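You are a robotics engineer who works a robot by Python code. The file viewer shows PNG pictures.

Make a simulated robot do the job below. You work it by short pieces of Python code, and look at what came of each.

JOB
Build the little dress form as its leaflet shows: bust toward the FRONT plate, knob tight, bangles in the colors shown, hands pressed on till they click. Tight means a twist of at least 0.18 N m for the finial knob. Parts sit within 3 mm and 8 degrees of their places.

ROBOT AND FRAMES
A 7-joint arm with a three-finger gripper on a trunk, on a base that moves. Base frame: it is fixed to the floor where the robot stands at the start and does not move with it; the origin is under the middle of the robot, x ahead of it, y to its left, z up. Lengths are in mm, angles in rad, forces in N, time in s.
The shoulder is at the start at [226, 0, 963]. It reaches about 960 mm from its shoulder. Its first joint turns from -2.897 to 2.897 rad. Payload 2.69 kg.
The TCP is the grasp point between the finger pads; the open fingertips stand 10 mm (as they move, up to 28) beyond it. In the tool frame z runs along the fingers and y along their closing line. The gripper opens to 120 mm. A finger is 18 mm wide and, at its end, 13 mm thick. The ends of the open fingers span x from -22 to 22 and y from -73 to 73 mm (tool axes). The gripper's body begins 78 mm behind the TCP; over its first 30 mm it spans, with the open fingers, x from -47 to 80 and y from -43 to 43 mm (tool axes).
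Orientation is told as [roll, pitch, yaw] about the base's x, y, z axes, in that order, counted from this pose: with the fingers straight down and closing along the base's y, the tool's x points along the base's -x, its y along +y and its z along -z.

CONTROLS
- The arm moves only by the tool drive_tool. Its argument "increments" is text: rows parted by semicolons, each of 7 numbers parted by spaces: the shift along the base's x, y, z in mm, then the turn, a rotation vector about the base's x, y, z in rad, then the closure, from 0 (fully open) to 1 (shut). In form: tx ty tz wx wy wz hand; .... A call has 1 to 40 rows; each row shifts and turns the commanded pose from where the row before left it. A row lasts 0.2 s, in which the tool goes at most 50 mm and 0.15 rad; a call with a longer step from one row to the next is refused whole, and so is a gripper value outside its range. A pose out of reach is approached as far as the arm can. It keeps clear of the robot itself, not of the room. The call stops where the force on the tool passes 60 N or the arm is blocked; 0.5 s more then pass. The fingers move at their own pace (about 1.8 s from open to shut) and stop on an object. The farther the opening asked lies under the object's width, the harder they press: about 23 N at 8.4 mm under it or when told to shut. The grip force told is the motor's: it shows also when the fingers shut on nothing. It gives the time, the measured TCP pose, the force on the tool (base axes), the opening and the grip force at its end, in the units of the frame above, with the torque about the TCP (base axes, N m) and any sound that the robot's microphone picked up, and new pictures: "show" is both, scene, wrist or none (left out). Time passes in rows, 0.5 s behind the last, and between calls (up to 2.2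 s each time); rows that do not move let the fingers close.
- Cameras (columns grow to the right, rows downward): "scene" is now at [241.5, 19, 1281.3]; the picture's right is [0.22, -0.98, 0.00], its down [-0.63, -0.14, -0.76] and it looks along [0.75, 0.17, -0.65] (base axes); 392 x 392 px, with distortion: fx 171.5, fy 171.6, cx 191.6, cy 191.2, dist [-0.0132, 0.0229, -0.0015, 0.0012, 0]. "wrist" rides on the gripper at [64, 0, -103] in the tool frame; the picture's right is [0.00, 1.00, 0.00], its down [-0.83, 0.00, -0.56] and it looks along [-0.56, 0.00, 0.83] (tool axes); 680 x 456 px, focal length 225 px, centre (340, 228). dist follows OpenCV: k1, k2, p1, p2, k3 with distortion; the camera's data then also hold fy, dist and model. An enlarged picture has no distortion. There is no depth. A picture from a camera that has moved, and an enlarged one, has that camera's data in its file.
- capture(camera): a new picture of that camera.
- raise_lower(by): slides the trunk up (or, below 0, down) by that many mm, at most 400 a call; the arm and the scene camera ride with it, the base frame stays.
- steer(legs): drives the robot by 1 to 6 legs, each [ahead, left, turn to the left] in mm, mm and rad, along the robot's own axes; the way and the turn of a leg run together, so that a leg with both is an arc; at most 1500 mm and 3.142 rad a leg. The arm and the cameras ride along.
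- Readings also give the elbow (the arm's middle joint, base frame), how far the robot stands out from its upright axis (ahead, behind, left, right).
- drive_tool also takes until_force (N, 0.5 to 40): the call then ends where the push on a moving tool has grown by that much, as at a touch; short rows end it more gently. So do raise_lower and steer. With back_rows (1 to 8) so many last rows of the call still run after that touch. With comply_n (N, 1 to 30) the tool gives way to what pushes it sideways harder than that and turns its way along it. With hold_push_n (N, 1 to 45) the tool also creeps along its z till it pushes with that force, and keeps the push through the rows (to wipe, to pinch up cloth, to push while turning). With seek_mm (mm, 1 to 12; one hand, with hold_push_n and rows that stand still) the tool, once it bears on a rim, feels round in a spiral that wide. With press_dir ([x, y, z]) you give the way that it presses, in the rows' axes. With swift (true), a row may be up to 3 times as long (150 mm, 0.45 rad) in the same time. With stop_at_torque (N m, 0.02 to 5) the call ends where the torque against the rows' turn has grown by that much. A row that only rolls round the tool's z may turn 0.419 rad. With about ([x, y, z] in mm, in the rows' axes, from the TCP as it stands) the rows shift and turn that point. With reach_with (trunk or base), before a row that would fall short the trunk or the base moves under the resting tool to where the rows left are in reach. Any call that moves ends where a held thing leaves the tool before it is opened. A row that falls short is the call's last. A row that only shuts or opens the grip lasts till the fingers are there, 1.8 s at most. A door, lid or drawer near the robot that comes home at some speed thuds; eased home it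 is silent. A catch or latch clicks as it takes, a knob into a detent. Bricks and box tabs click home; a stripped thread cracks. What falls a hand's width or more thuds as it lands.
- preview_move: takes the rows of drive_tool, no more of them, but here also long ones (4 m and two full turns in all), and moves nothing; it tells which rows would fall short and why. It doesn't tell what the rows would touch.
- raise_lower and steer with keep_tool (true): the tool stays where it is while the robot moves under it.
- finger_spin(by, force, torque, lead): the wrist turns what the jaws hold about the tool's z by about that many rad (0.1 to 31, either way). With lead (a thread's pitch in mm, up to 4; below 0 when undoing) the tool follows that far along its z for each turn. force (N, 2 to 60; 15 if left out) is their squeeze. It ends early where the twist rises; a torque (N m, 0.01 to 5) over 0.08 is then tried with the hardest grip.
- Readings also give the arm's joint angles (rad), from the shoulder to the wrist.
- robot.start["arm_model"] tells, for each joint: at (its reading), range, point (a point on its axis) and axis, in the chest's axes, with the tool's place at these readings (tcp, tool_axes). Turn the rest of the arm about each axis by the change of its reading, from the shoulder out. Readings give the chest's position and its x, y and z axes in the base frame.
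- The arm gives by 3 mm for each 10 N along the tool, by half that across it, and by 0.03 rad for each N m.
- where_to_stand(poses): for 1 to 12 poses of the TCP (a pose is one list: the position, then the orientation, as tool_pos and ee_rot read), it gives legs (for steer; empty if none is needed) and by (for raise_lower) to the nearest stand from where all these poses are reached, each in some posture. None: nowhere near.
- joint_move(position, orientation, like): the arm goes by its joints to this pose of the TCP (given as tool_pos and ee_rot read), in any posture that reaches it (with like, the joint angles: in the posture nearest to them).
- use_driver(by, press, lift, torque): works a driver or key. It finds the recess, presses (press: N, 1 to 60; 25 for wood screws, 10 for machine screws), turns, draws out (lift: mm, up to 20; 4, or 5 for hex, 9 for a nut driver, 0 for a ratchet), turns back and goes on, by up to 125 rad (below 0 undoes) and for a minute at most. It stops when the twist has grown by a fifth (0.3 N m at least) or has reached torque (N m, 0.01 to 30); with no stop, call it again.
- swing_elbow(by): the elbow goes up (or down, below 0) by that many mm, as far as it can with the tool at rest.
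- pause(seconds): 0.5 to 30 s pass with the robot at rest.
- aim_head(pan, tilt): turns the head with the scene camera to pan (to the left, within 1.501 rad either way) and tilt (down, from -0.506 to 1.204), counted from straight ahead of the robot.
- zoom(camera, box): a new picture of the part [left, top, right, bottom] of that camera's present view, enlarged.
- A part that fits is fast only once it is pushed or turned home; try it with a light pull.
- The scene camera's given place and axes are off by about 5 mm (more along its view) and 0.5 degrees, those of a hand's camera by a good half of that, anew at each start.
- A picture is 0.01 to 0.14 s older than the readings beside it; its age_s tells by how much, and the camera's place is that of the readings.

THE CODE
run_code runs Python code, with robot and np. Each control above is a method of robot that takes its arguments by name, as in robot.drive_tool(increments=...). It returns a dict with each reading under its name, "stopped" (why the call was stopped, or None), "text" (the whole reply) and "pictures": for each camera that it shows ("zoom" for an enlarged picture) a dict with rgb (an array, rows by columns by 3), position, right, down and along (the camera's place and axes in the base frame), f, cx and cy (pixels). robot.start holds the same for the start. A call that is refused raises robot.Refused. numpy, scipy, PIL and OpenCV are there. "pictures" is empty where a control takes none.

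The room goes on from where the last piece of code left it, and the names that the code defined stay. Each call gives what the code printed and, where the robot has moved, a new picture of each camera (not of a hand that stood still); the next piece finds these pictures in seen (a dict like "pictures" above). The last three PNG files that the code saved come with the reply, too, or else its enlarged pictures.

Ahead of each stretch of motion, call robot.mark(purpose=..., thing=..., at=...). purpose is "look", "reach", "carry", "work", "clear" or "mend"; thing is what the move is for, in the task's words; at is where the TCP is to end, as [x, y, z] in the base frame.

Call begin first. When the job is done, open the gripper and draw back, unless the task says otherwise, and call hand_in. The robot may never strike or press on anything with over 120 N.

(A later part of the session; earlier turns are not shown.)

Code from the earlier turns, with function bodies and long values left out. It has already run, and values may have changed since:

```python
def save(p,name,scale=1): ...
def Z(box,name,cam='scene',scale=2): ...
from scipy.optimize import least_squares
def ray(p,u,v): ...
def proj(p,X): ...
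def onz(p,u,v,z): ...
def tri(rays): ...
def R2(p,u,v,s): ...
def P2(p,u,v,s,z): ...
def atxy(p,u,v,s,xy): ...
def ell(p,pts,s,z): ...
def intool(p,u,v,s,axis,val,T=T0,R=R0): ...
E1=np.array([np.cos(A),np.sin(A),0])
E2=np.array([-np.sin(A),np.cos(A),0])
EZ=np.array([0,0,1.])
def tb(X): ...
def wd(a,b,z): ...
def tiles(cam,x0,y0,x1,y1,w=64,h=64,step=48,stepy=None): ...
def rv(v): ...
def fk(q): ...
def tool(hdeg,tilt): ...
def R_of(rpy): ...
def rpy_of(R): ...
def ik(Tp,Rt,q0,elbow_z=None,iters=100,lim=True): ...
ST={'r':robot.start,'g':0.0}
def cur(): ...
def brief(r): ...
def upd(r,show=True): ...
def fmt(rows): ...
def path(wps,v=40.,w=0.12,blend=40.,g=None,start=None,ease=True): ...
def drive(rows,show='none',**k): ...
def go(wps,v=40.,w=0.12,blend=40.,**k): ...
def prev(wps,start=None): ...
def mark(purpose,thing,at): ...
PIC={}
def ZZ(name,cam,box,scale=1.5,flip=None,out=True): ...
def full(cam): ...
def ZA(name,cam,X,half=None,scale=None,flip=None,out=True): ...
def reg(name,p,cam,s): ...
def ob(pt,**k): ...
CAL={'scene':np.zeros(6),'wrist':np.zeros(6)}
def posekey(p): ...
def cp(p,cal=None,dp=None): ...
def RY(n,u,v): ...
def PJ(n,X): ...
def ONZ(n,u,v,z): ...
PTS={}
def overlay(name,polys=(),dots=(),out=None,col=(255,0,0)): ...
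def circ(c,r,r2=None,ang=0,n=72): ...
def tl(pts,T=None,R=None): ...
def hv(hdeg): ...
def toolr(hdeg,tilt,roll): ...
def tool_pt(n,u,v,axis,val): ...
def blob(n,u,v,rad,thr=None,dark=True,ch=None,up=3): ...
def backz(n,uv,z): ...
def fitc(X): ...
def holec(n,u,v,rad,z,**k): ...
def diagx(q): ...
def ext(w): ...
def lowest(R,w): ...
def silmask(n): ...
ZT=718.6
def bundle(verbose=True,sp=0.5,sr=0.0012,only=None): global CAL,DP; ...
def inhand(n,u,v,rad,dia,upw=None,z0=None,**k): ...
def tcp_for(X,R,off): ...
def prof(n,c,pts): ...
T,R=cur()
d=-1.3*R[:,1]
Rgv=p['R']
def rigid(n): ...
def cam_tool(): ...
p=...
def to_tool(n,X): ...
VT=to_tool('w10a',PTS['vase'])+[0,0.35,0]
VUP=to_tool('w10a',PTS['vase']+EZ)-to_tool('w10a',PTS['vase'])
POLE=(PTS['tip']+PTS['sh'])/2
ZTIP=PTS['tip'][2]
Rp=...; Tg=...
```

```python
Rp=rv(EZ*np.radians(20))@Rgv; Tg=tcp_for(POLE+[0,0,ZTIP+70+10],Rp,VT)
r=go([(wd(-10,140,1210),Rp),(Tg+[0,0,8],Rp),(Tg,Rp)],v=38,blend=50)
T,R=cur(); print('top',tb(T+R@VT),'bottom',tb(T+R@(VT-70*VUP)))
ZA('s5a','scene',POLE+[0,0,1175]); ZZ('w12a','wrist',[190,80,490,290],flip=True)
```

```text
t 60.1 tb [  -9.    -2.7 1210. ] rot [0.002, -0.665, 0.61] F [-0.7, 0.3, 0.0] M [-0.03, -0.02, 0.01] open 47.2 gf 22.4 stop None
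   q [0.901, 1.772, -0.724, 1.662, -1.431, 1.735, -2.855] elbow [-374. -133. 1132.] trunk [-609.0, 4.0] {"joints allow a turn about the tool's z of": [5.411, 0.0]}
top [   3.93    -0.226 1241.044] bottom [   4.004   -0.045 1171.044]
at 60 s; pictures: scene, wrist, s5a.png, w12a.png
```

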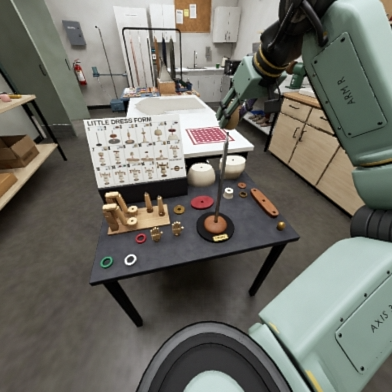

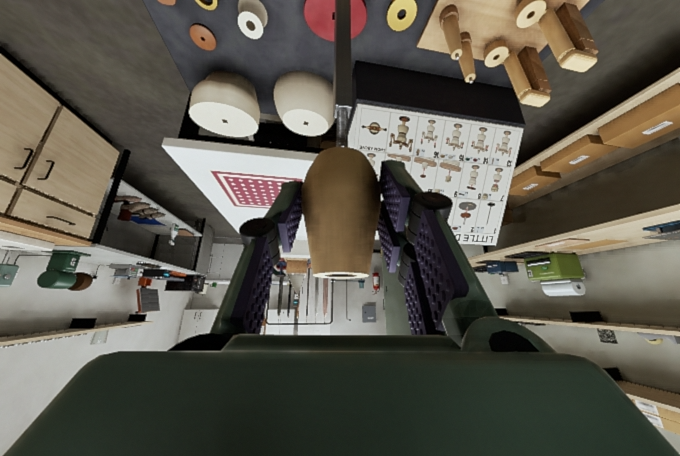

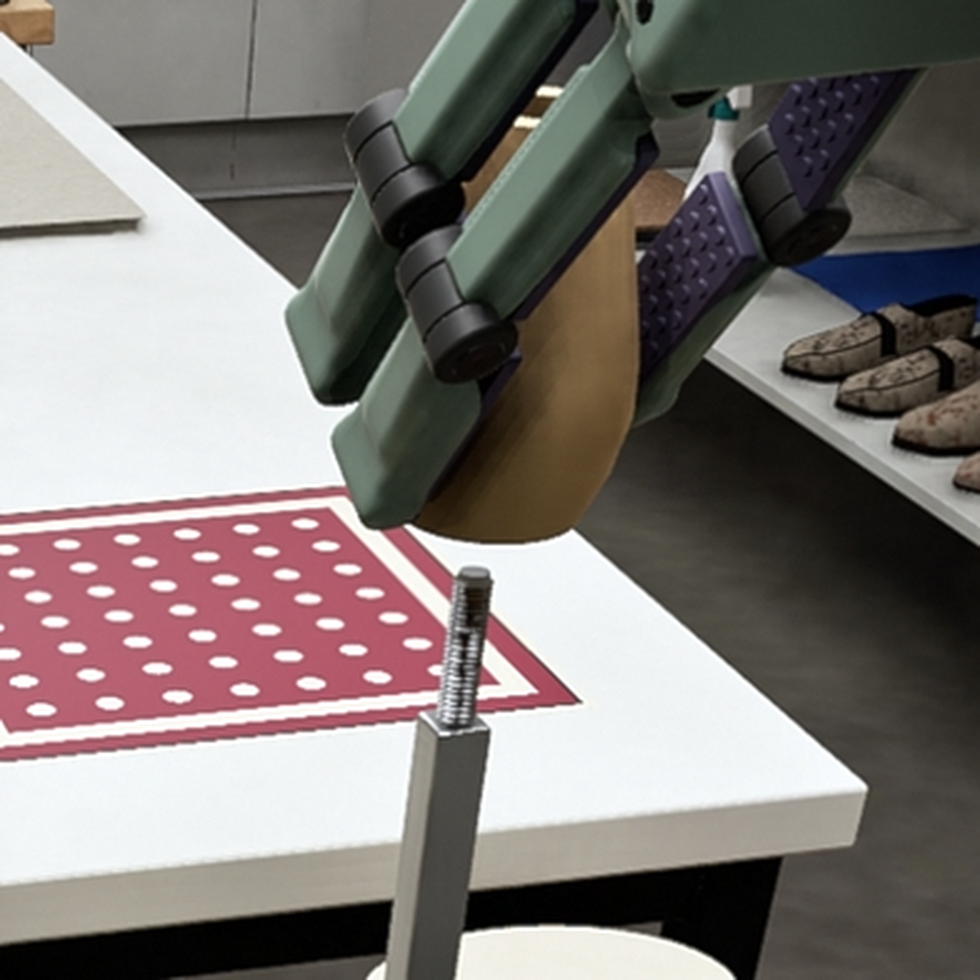

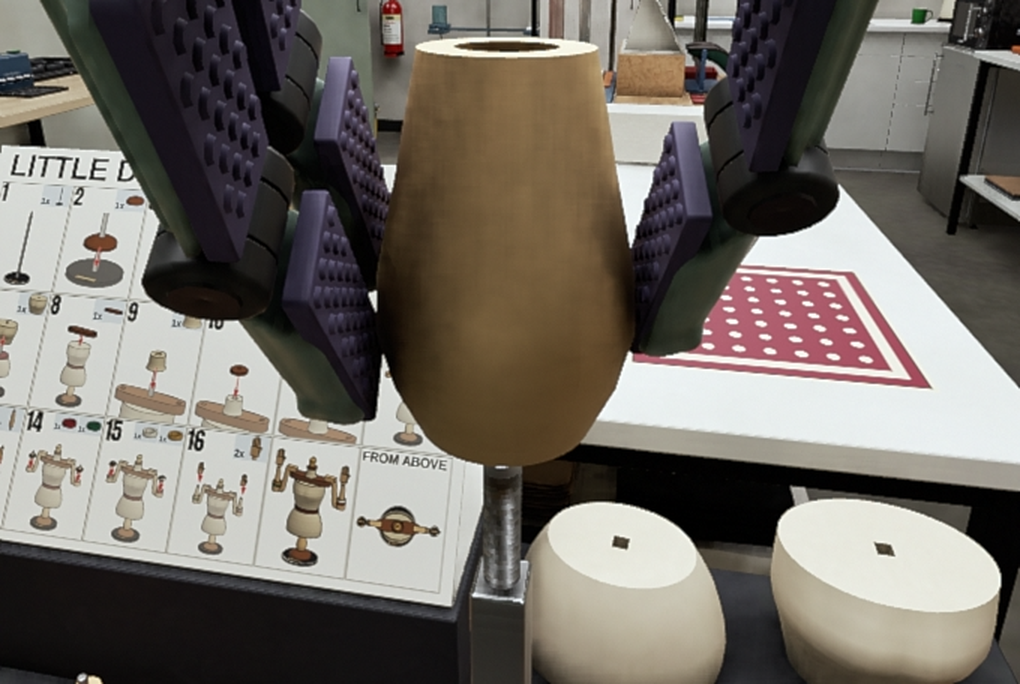

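```python
from scipy.ndimage import map_coordinates, gaussian_filter
ZZ('w12b','wrist',[285,85,399,200],flip=True)
def edges(n,P3,rng=8,sig=1.0,minc=6):
    "strongest edge along the normals of a projected curve; returns display px points, normals, weight"
    p=PIC[n]; s=p['s']; im=gaussian_filter(p['rgb'].astype(float),(sig,sig,0))
    uv=PJ(n,P3)/s; t=np.gradient(uv,axis=0); t/=np.linalg.norm(t,axis=1)[:,None]+1e-9; nn=np.c_[t[:,1],-t[:,0]]
    o=np.arange(-rng/s,rng/s+.01,.2); S=uv[:,None,:]+o[None,:,None]*nn[:,None,:]-0.5
    v=np.stack([map_coordinates(im[...,c],[S[...,1],S[...,0]],order=3,mode='nearest') for c in range(3)],-1)
    g=np.linalg.norm(np.gradient(v,axis=1),axis=2)*5; k=g.argmax(1); w=g.max(1)
    H,W=im.shape[:2]; ok=(k>0)&(k<len(o)-1)&(w>minc)&(uv[:,0]>2)&(uv[:,0]<W-2)&(uv[:,1]>2)&(uv[:,1]<H-2)
    return (uv+o[k][:,None]*nn)*s,nn,ok
def fitm(model,x0,rngs=(14,7,4),prior=None,show=True,minc=6,xs=None):
    "model(x)-> list of (picture, 3D polyline)"
    x=np.array(x0,float)
    for rg in rngs:
        E=[edges(n,P,rg,minc=minc) for n,P in model(x)]
        def res(x):
            r=[(((PJ(n,P)-e)*nn).sum(1))[ok] for (n,P),(e,nn,ok) in zip(model(x),E)]
            return np.concatenate(r+([np.array(prior(x),float)] if prior else []))
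        s=least_squares(res,x,loss='cauchy',f_scale=1.0,x_scale=xs if xs is not None else 1.0); x=s.x
    sd=np.sqrt(np.diag(np.linalg.pinv(s.jac.T@s.jac)))
    print('fit',x.round(2),'sd',sd.round(2),'med res',np.median(np.abs(s.fun)).round(2),'n',len(s.fun))
    if show:
        by={}
        for n,P in model(x): by.setdefault(n,[]).append(P)
        for n in by: overlay(n,by[n])
    return x
def arc(c,r,a0,a1,n=30,r2=None,ang=0):
    "arc in table axes, degrees from e1"
    t=np.radians(np.linspace(a0,a1,n)); u=hv(ang); v=hv(ang+90); return np.array(c)+np.outer(r*np.cos(t),u)+np.outer((r2 or r)*np.sin(t),v)
def seg(a,b,n=20): return np.linspace(np.array(a,float),np.array(b,float),n)
ob('tip',s5a=(473,572.5)); ob('sh',s5a=(454,721)); ob('mat1',s5a=(582,702),w12a=(933,387)); ob('mat3',s5a=(41,709)); ob('hips',w12a=(621,542.5),w11b=(214.5,282)); ob('bust',w12a=(884.5,549),w11b=(683,191))
ob('el1',w11a=(508,460)); ob('el2',w11a=(457.5,254.5)); ob('pinA',w11a=(665,42)); ob('pinB',w11a=(861,90)); ob('washer',w11a=(988.5,279)); ob('rackFR',w11a=(1011,522)); ob('rackBR',w11a=(797,205))
bundle(only=['tip','sh','hips','bust','washer','el1','el2','pinA','pinB'])
```

```text
hips [356.7 -31.5 821.1] sd [1.3 1.9 1.3] res [0.7, 0.3, 0.5, 0.8, 0.4]
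bust [ 368.2 -227.   836.2] sd [1.4 2.  1.3] res [0.4, 0.3, 0.5, 0.2, 0.1]
washer [142.  139.2 731.7] sd [1.1 1.8 1.3] res [0.5, 0.5, 0.1, 0.3, 0.3, 0.5]
el1 [ 86.4 356.8 764.4] sd [1.2 1.8 1.2] res [0.9, 0.4, 0.7, 0.3, 0.5]
el2 [161.8 356.8 764.4] sd [1.2 1.8 1.2] res [0.6, 0.5, 0.4, 0.8, 0.5]
tip [   4.1   -1.7 1158.7] sd [1.1 1.8 1.2] res [0.8, 0.4, 1.0, 0.2, 0.7]
sh [   3.9   -1.6 1128.5] sd [1.1 1.8 1.2] res [0.6, 0.7, 0.4, 0.5, 0.4]
pinA [161.3 280.7 850.1] sd [1.2 1.8 1.3] res [0.9, 1.1, 1.9, 0.4]
pinB [126.3 225.3 849.9] sd [1.1 1.8 1.3] res [0.8, 1.1, 0.4]
scene [-1.09   1.826  1.792] [4.866 3.491 5.058] [1.728 1.277 1.158] 
wrist [-0.568  2.918  1.494] [-3.438 -4.94   0.055] [1.718 1.201 1.037]
at 60 s; pictures: w12b.png
```

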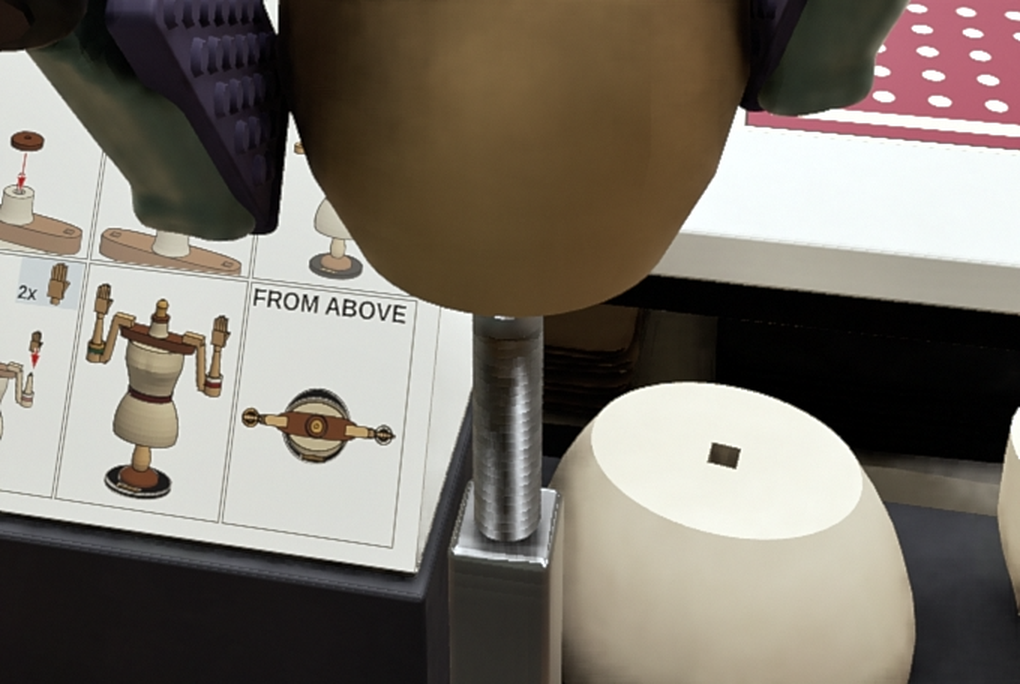

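```python
ob('sh',w12b=diagx([(450,553),(470,482),(561,490),(547,566)]))
bundle(only=['tip','sh'])
POLE=(PTS['tip']+PTS['sh'])/2; POLE[2]=0; ZTIP=PTS['tip'][2]; ZSH=PTS['sh'][2]
def mv(x): c=wd(*x[:3]); return [('s5a',arc(c,x[3],112,200)),('w12b',arc(c,x[3],140,240))]
x=fitm(mv,[4,0,1171,17.5])
print('pole',tb(POLE))
for n,pts in (('w12b',[(450,553),(470,482),(561,490),(547,566)]),):
    C=np.array([tb(ONZ(n,u,v,ZSH-0.4)) for u,v in pts]); print(C,np.linalg.norm(C-np.roll(C,1,0),axis=1))
print('vase top in w12a',prof('w12a',wd(x[0],x[1],0),[(414,47),(599,47),(377,300),(636,300)]))
```

```text
tip [   4.    -1.2 1158.7] sd [0.9 1.3 1.2] res [0.9, 0.4, 1.0, 0.2, 0.7]
sh [   3.8   -1.1 1128.4] sd [0.9 1.3 1.2] res [0.6, 0.8, 0.4, 0.5, 0.4, 0.1]
scene [-1.554  1.963  1.62 ] [4.791 3.529 4.915] [1.363 1.22  1.089] 
wrist [-0.184  2.749  1.257] [-3.462 -4.861 -0.085] [1.267 1.165 0.917]
fit [   3.39   -2.08 1170.51   16.92] sd [0.2  0.06 0.07 0.17] med res 0.09 n 60
pole [ 3.879 -1.158  0.   ]
[[  -1.462    4.437 1128.04 ]
 [   9.284    4.389 1128.04 ]
 [  10.006   -6.723 1128.04 ]
 [  -1.272   -6.776 1128.04 ]] [11.214 10.746 11.136 11.278]
vase top in w12a [(15.4, 1240.8), (15.2, 1240.9), (23.6, 1196.4), (23.7, 1196.6)]
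at 60 s; pictures: s5a.png, w12b.png
```

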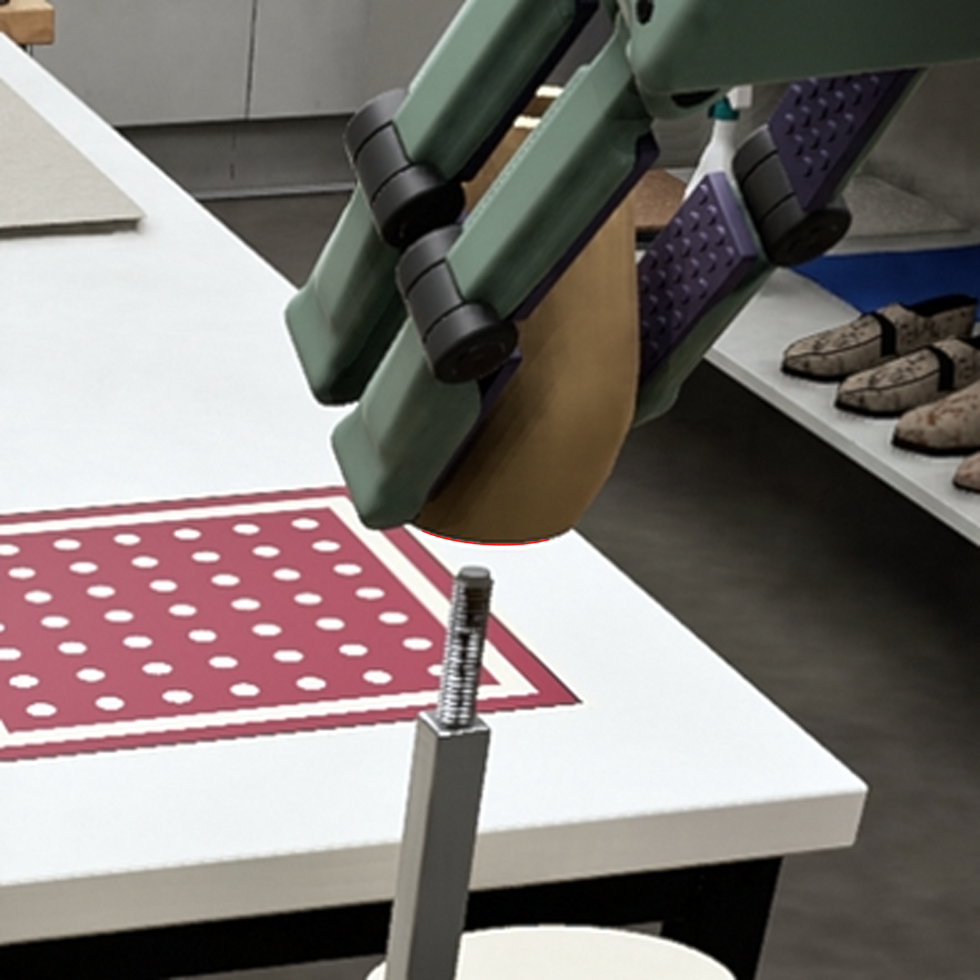

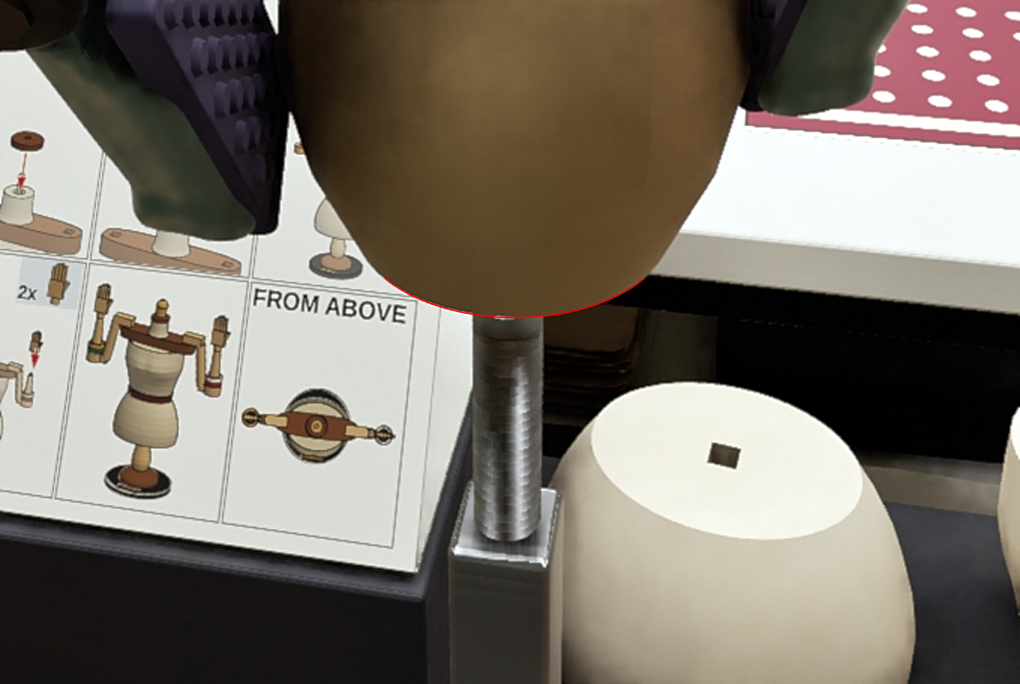

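```python
d=0.5*E1+0.9*E2
r=drive([[d[0],d[1],-4,0,0,0,.7]]+[[0,0,-6.4,0,0,0,.7]]*5,until_force=3)
ZA('s6a','scene',POLE+[0,0,1125]); ZZ('w13a','wrist',[285,75,399,190],flip=True)
SP=11.5
def pole_edges(n,c,z0,z1,s=None,psi=0.5):
    s=s or SP; o=cp(n)['position']; cs=[np.r_[c[:2],0]+hv(psi+45+90*k)*(s/np.sqrt(2)-0.15) for k in range(4)]
    d=np.r_[(c-o)[:2],0]; l=np.cross(EZ,d); v=[np.dot(q-o,l)/np.dot(q-o,d) for q in cs]
    return [(n,seg(cs[k]+[0,0,z0],cs[k]+[0,0,z1])) for k in (int(np.argmin(v)),int(np.argmax(v)))]
def mv(x):
    c=wd(*x[:3]); pc=wd(x[3],x[4],0)
    return [('s6a',arc(c,16.9,112,200)),('w13a',arc(c,16.9,140,240))]+pole_edges('s6a',pc,1070,1115,x[5])+pole_edges('w13a',pc,1065,1100,x[5])
x=fitm(mv,[3.9,-1.2,1134.5,3.9,-1.2,11.5]); print('offset',x[:2]-x[3:5])
```

```text
t 62.0 tb [  -7.7   -1.7 1172.9] rot [0.002, -0.665, 0.61] F [0.0, -0.1, 0.2] M [0.0, 0.02, 0.03] open 47.2 gf 21.9 stop None
   q [0.929, 1.702, -0.759, 1.756, -1.461, 1.696, -2.836] elbow [-383. -143. 1103.] trunk [-609.0, 4.0] {"joints allow a turn about the tool's z of": [5.934, -0.175]}
fit [   1.77   -2.12 1134.89    3.52   -0.98   11.48] sd [0.2  0.06 0.15 0.1  0.04 0.06] med res 0.34 n 104
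offset [-1.759 -1.139]
at 62 s; pictures: scene, wrist, s6a.png, w13a.png
```

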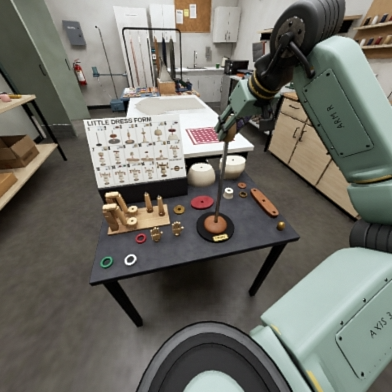

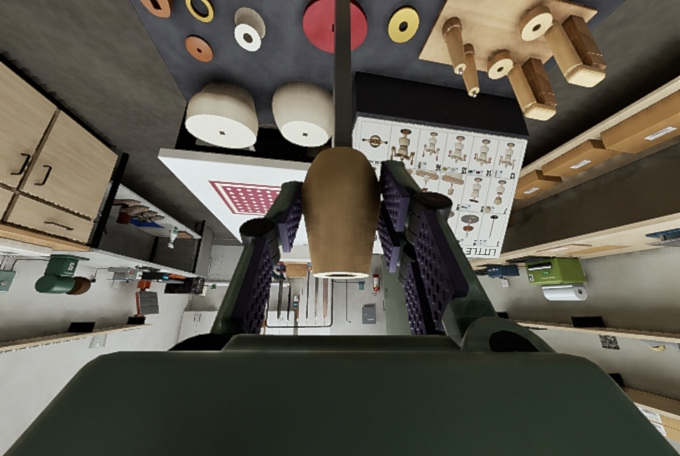

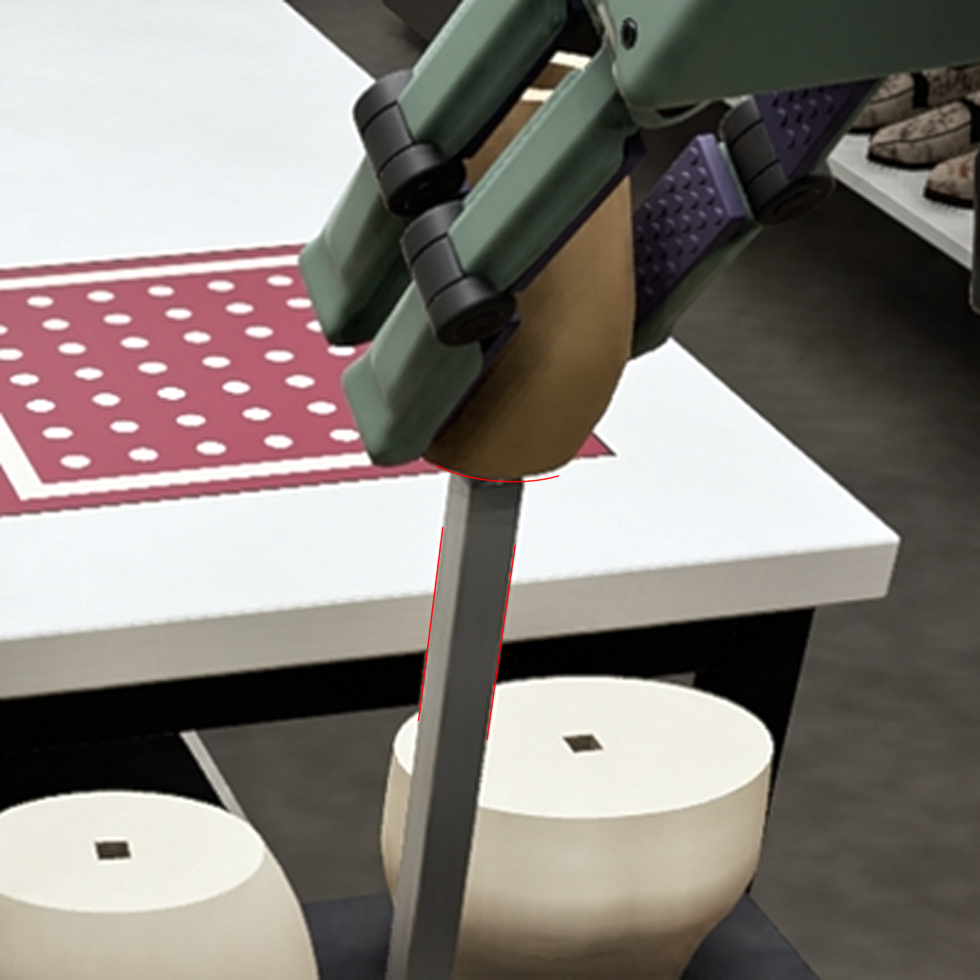

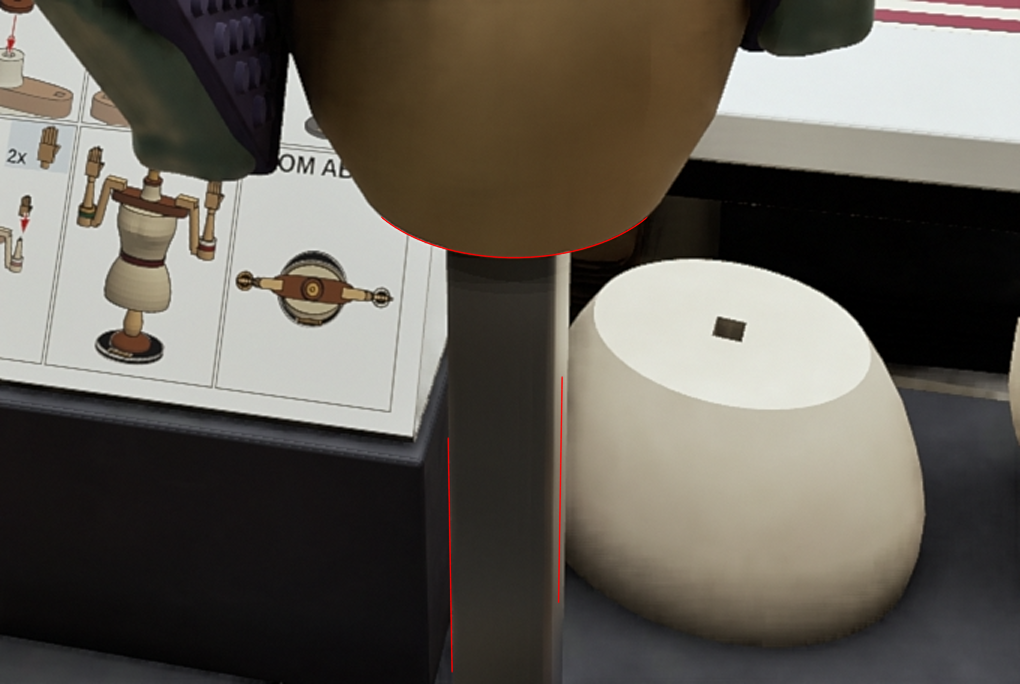

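```python
def pole_edges(n,c,z0,z1,s=12.0,psi=0.3,rr=0.6):
    o=cp(n)['position']; cs=[np.r_[c[:2],0]+hv(psi+45+90*k)*((s-2*rr)/np.sqrt(2)) for k in range(4)]
    d=np.r_[(c-o)[:2],0]; d/=np.linalg.norm(d); l=np.cross(EZ,d); v=[np.dot(q-o,l)/np.dot(q-o,d) for q in cs]
    return [(n,seg(cs[k]+sg*rr*l+[0,0,z0],cs[k]+sg*rr*l+[0,0,z1])) for k,sg in ((int(np.argmin(v)),-1),(int(np.argmax(v)),1))]
def mv(x):
    c=wd(*x[:3]); pc=wd(x[3],x[4],0)
    a=pole_edges('w13a',pc,1100,1118,x[5])
    return [('s6a',arc(c,16.9,185,228)),('s6a',arc(c,16.9,100,125,10)),('w13a',arc(c,16.9,140,240))]+pole_edges('s6a',pc,1100,1122,x[5])+a
x=fitm(mv,[3.9,-1.7,1134.5,3.9,-1.2,12],rngs=(7,4,3)); print('offset',x[:2]-x[3:5])
```

```text
fit [   8.47   -3.37 1132.6     3.89   -1.3    11.84] sd [0.67 0.3  0.33 0.12 0.03 0.04] med res 0.5 n 117
offset [ 4.583 -2.077]
at 62 s; pictures: s6a.png, w13a.png
```

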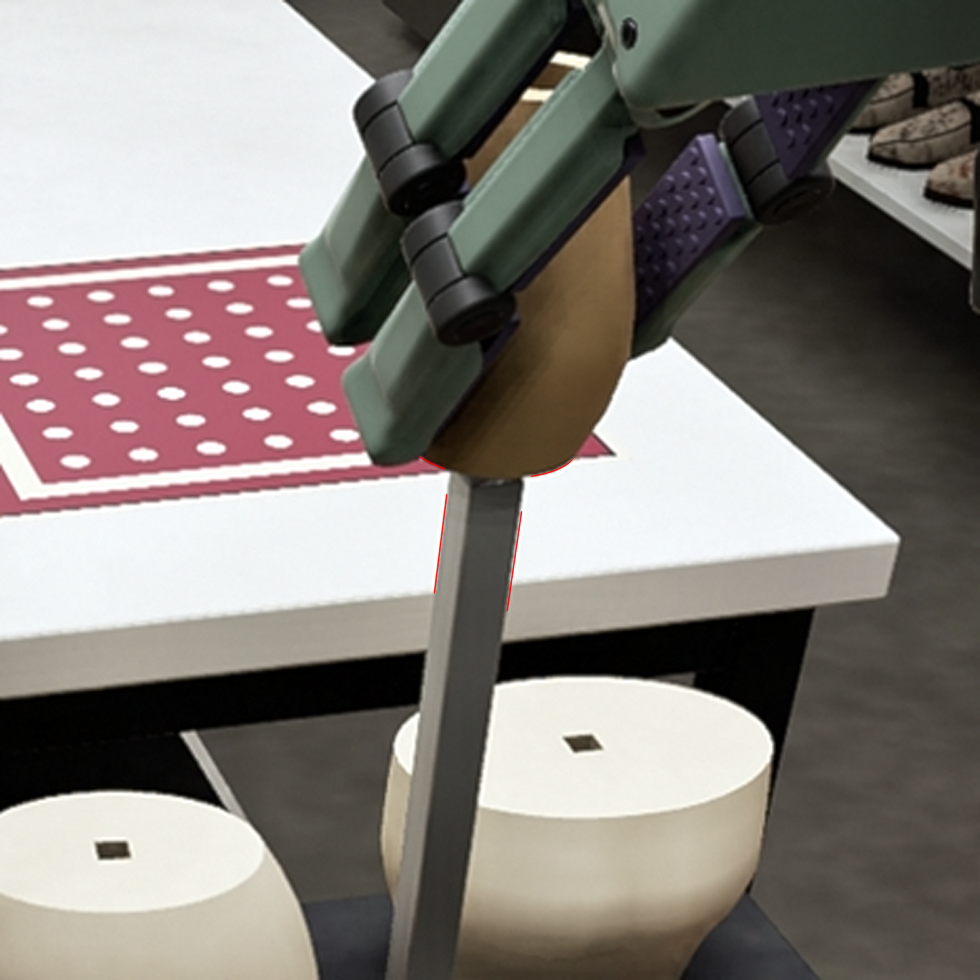

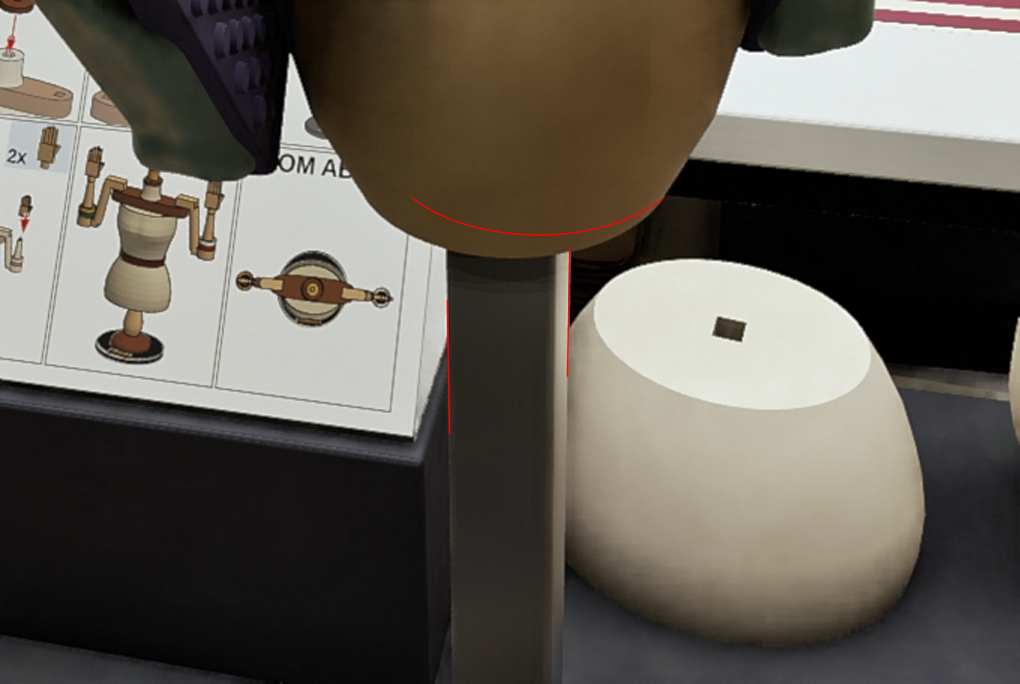

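```python
x=fitm(mv,[3.9,-1.7,1133.7,3.9,-1.3,11.9],rngs=(7,4,3)); print('offset',x[:2]-x[3:5])
```

```text
fit [   2.02   -2.07 1134.67    3.9    -1.29   11.85] sd [0.14 0.06 0.11 0.12 0.03 0.04] med res 0.51 n 115
offset [-1.884 -0.775]
at 62 s; pictures: s6a.png, w13a.png
```

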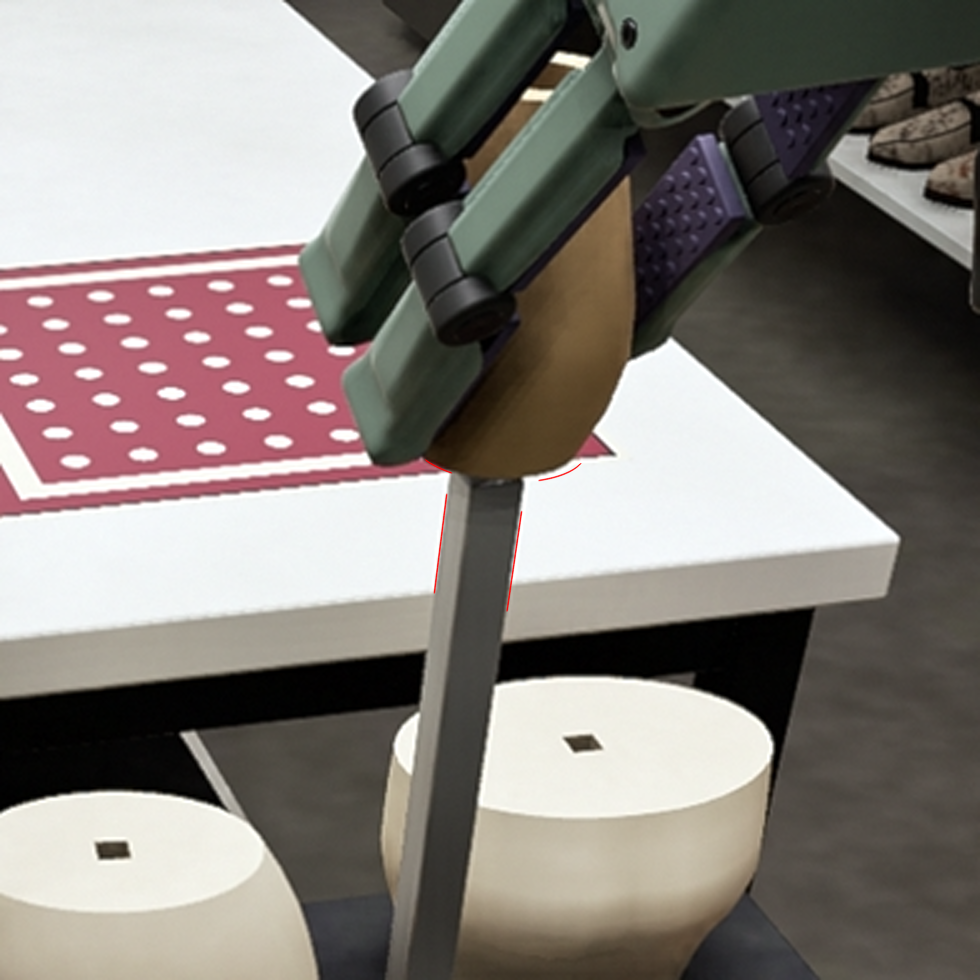

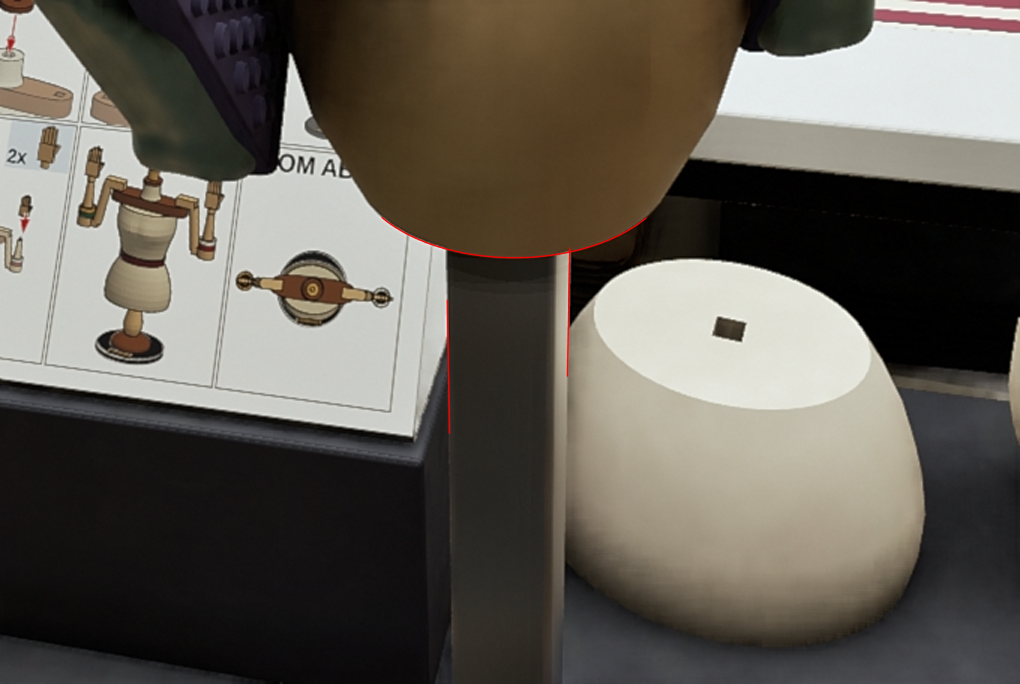

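```python
def mv(x):
    c=wd(*x[:3]); c2=wd(x[0],x[1],x[5]); pc=wd(x[3],x[4],0)
    return [('s6a',arc(c2,16.9,180,228)),('s6a',arc(c2,16.9,95,128,20)),('w13a',arc(c,16.9,140,240))]+pole_edges('s6a',pc,1100,1122,11.85)+pole_edges('w13a',pc,1100,1118,11.85)
x=fitm(mv,[4,-1.7,1133.6,3.9,-1.3,1134.6],rngs=(6,4,3),show=False); print('offset',x[:2]-x[3:5])
```

```text
fit [   4.76   -1.59 1132.46    3.88   -1.3  1134.41] sd [0.16 0.05 0.13 0.12 0.03 0.09] med res 0.32 n 150
offset [ 0.88 -0.29]
at 62 s; pictures: none, as the robot has not moved
```

```python
d=-0.7*E1+0.3*E2
r=drive([[d[0],d[1],-1,0,0,0,.7]]+[[0,0,-1.5,0,0,0,.7]]*8,until_force=2.5)
if r['stopped'] is None:
    r=upd(robot.raise_lower(by=-125,until_force=3))
ZZ('w14a','wrist',[230,150,450,345],flip=True)
```

```text
t 64.2 tb [  -7.9   -0.9 1159.3] rot [0.002, -0.663, 0.607] F [0.3, -0.2, -0.6] M [0.01, 0.0, -0.01] open 47.2 gf 22.5 stop None
   q [0.939, 1.677, -0.773, 1.789, -1.473, 1.684, -2.827] elbow [-384. -144. 1093.] trunk [-609.0, 4.0] {"joints allow a turn about the tool's z of": [5.934, -0.175]}
t 72.5 tb [  -7.5   -0.6 1035.9] rot [0.001, -0.664, 0.608] F [0.3, 0.2, -0.8] M [-0.01, 0.01, -0.03] open 47.2 gf 22.2 stop None
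   q [0.932, 1.663, -0.766, 1.798, -1.485, 1.695, -2.826] elbow [-380. -144.  970.] trunk [-484.0, 129.0] {}
at 73 s; pictures: scene, wrist, w14a.png
```

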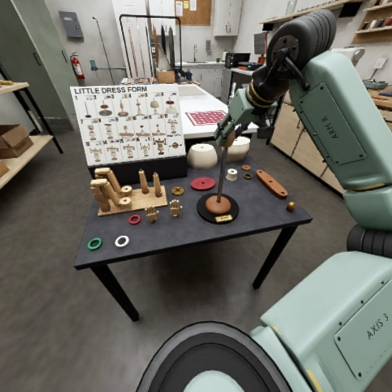

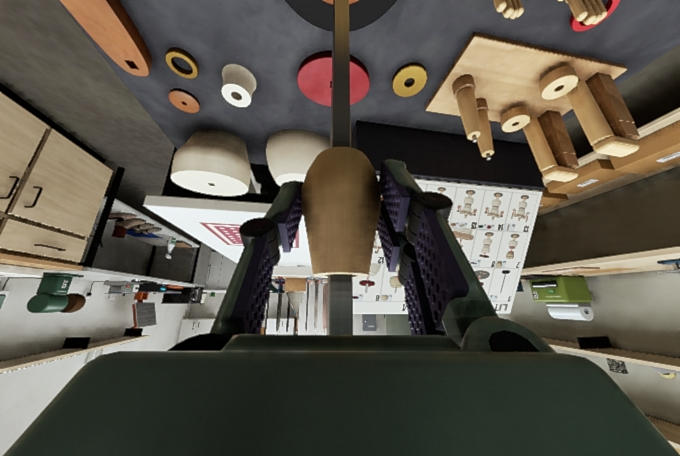

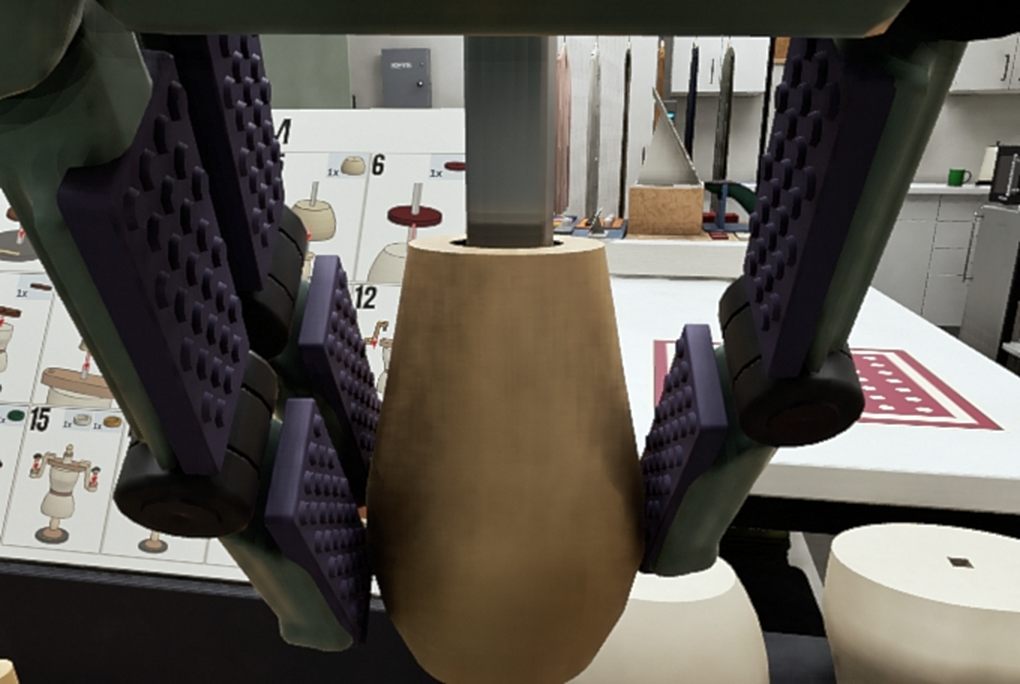

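```python
r=upd(robot.raise_lower(by=-(ST['r']['tool_pos'][2]-808)))
r=drive([[0,0,-3,0,0,0,.7]]*5,until_force=3)
mark('clear','wooden vase (step 3)',cur()[0]-hv(10)*80+[0,0,40])
r=drive([[0,0,0,0,0,0,.42]])
ZZ('w15a','wrist',[400,150,560,257])
```

```text
t 76.0 tb [ -7.2  -2.6 806.9] rot [0.0, -0.664, 0.608] F [0.0, -0.3, -0.5] M [0.02, 0.0, 0.01] open 47.2 gf 22.2 stop None
   q [0.932, 1.667, -0.766, 1.794, -1.484, 1.693, -2.826] elbow [-383. -147.  742.] trunk [-256.0, 357.0] {}
t 77.4 tb [ -8.4  -1.3 800.2] rot [0.001, -0.665, 0.607] F [0.0, -0.3, 0.5] M [0.04, -0.02, -0.03] open 47.2 gf 22.4 stop stopped in row 4: the force on the tool changed by as much as was asked; the commanded pose now lies on the row's line, as far along as the tool got
   q [0.939, 1.651, -0.775, 1.813, -1.491, 1.686, -2.822] elbow [-383. -145.  732.] trunk [-258.0, 356.0] {"joints allow a turn about the tool's z of": [5.934, -0.175], 'stopped in row 4': "the force on the tool changed by as much as was asked; the commanded pose now lies on the row's line, as far along as the tool got"}
t 78.2 tb [ -8.4  -1.3 800.3] rot [0.001, -0.665, 0.607] F [-0.5, 0.2, 0.8] M [0.0, -0.02, 0.01] open 69.7 gf 0.0 stop None
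   q [0.939, 1.651, -0.775, 1.813, -1.491, 1.686, -2.822] elbow [-383. -145.  732.] trunk [-258.0, 356.0] {'mean force': [0.05, -0.24, 0.01], "joints allow a turn about the tool's z of": [5.934, -0.175]}
at 78 s; pictures: scene, wrist, w15a.png
```

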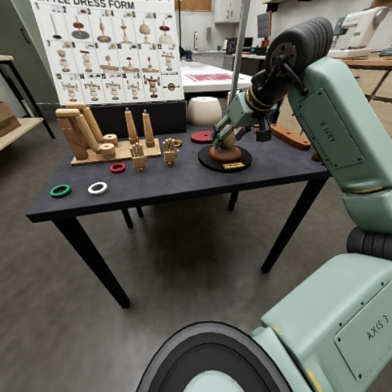

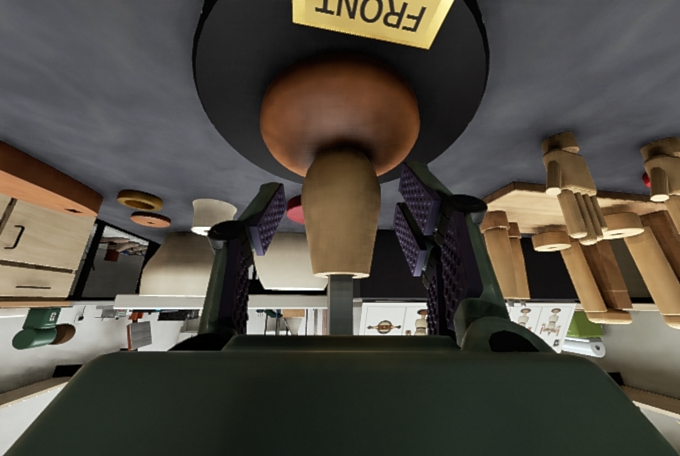

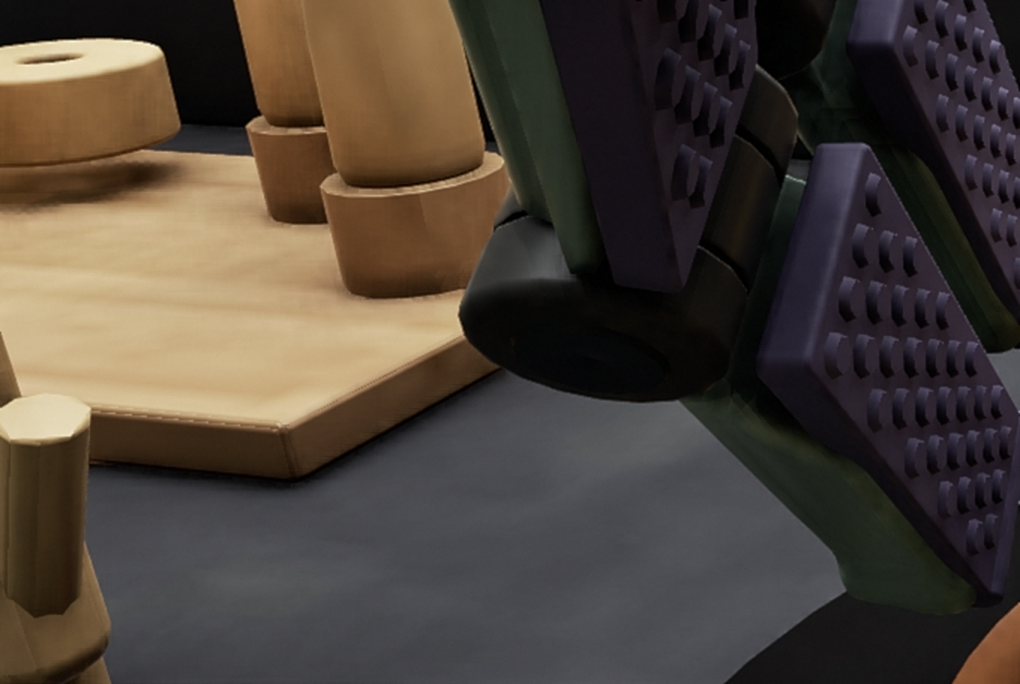

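```python
Wp=PTS['washer']; hw=-5; Rw=toolr(hw,32,3.0); e=ext(56); sidew=np.cross(EZ,hv(hw))
corner=(Rw@np.array([9,-28,e]))@hv(hw); print(corner,lowest(Rw,56),[(Rw@np.array(c))[2] for c in ([22,28,e],[9,-28,e],[4,28,e],[-4,28,e])])
def Gw_(Wp):
    G=Wp-hv(hw)*(corner-2)-sidew*((Rw@np.array([9,0,e]))@sidew+0.3); G[2]=ZT-lowest(Rw,56); return G
Gw=Gw_(Wp); print(tb(Gw))
T,R=cur(); P1=T-hv(10)*80+[0,0,45]
wps=[(P1,None,0.42),(wd(-70,120,885),Rw,0.42),(wd(55,145,868),Rw,0.42),(Gw-hv(hw)*30+[0,0,55],Rw,0.42)]
prev(wps+[(Gw,Rw)])
r=go(wps[:1],v=30)
mark('reach','brass washer (step 4)',Gw)
r=go(wps[1:],v=32,show='both')
```

```text
7.014823404933416 -33.58522540866663 [np.float64(-33.58522540866663), np.float64(-29.636529590388495), np.float64(-24.059750899290183), np.float64(-19.82620667290065)]
[136.713 138.383 752.185]
every row is in reach
t 79.7 tb [-87.5 -14.4 845.4] rot [0.002, -0.665, 0.61] F [-0.4, -0.5, -0.4] M [0.01, 0.02, 0.0] open 69.7 gf 0.1 stop None
   q [1.103, 1.716, -0.658, 1.852, -1.307, 1.74, -2.834] elbow [-442. -153.  760.] trunk [-258.0, 356.0] {"joints allow a turn about the tool's z of": [2.967, -0.175]}
t 82.9 tb [107.8 140.6 806.9] rot [0.064, -0.554, 0.32] F [0.9, 0.1, 0.8] M [0.02, 0.02, 0.0] open 69.7 gf 0.0 stop None
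   q [0.527, 1.943, -1.065, 1.536, -1.543, 1.628, -2.375] elbow [-263.  -50.  826.] trunk [-258.0, 356.0] {"joints allow a turn about the tool's z of": [5.411, -0.524]}
at 83 s; pictures: scene, wrist
```

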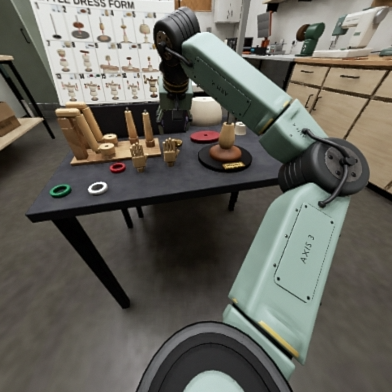

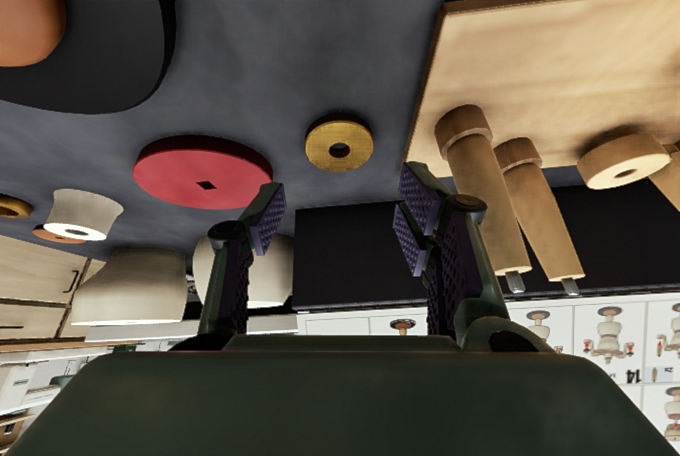

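```python
ZZ('w16a','wrist',[280,105,400,185]); ZZ('w16b','wrist',[125,120,285,227]); ZZ('w16c','wrist',[60,215,300,376])
ZZ('w16d','wrist',[420,90,680,310],out=False)
```

```text
at 83 s; pictures: w16a.png, w16b.png, w16c.png
```

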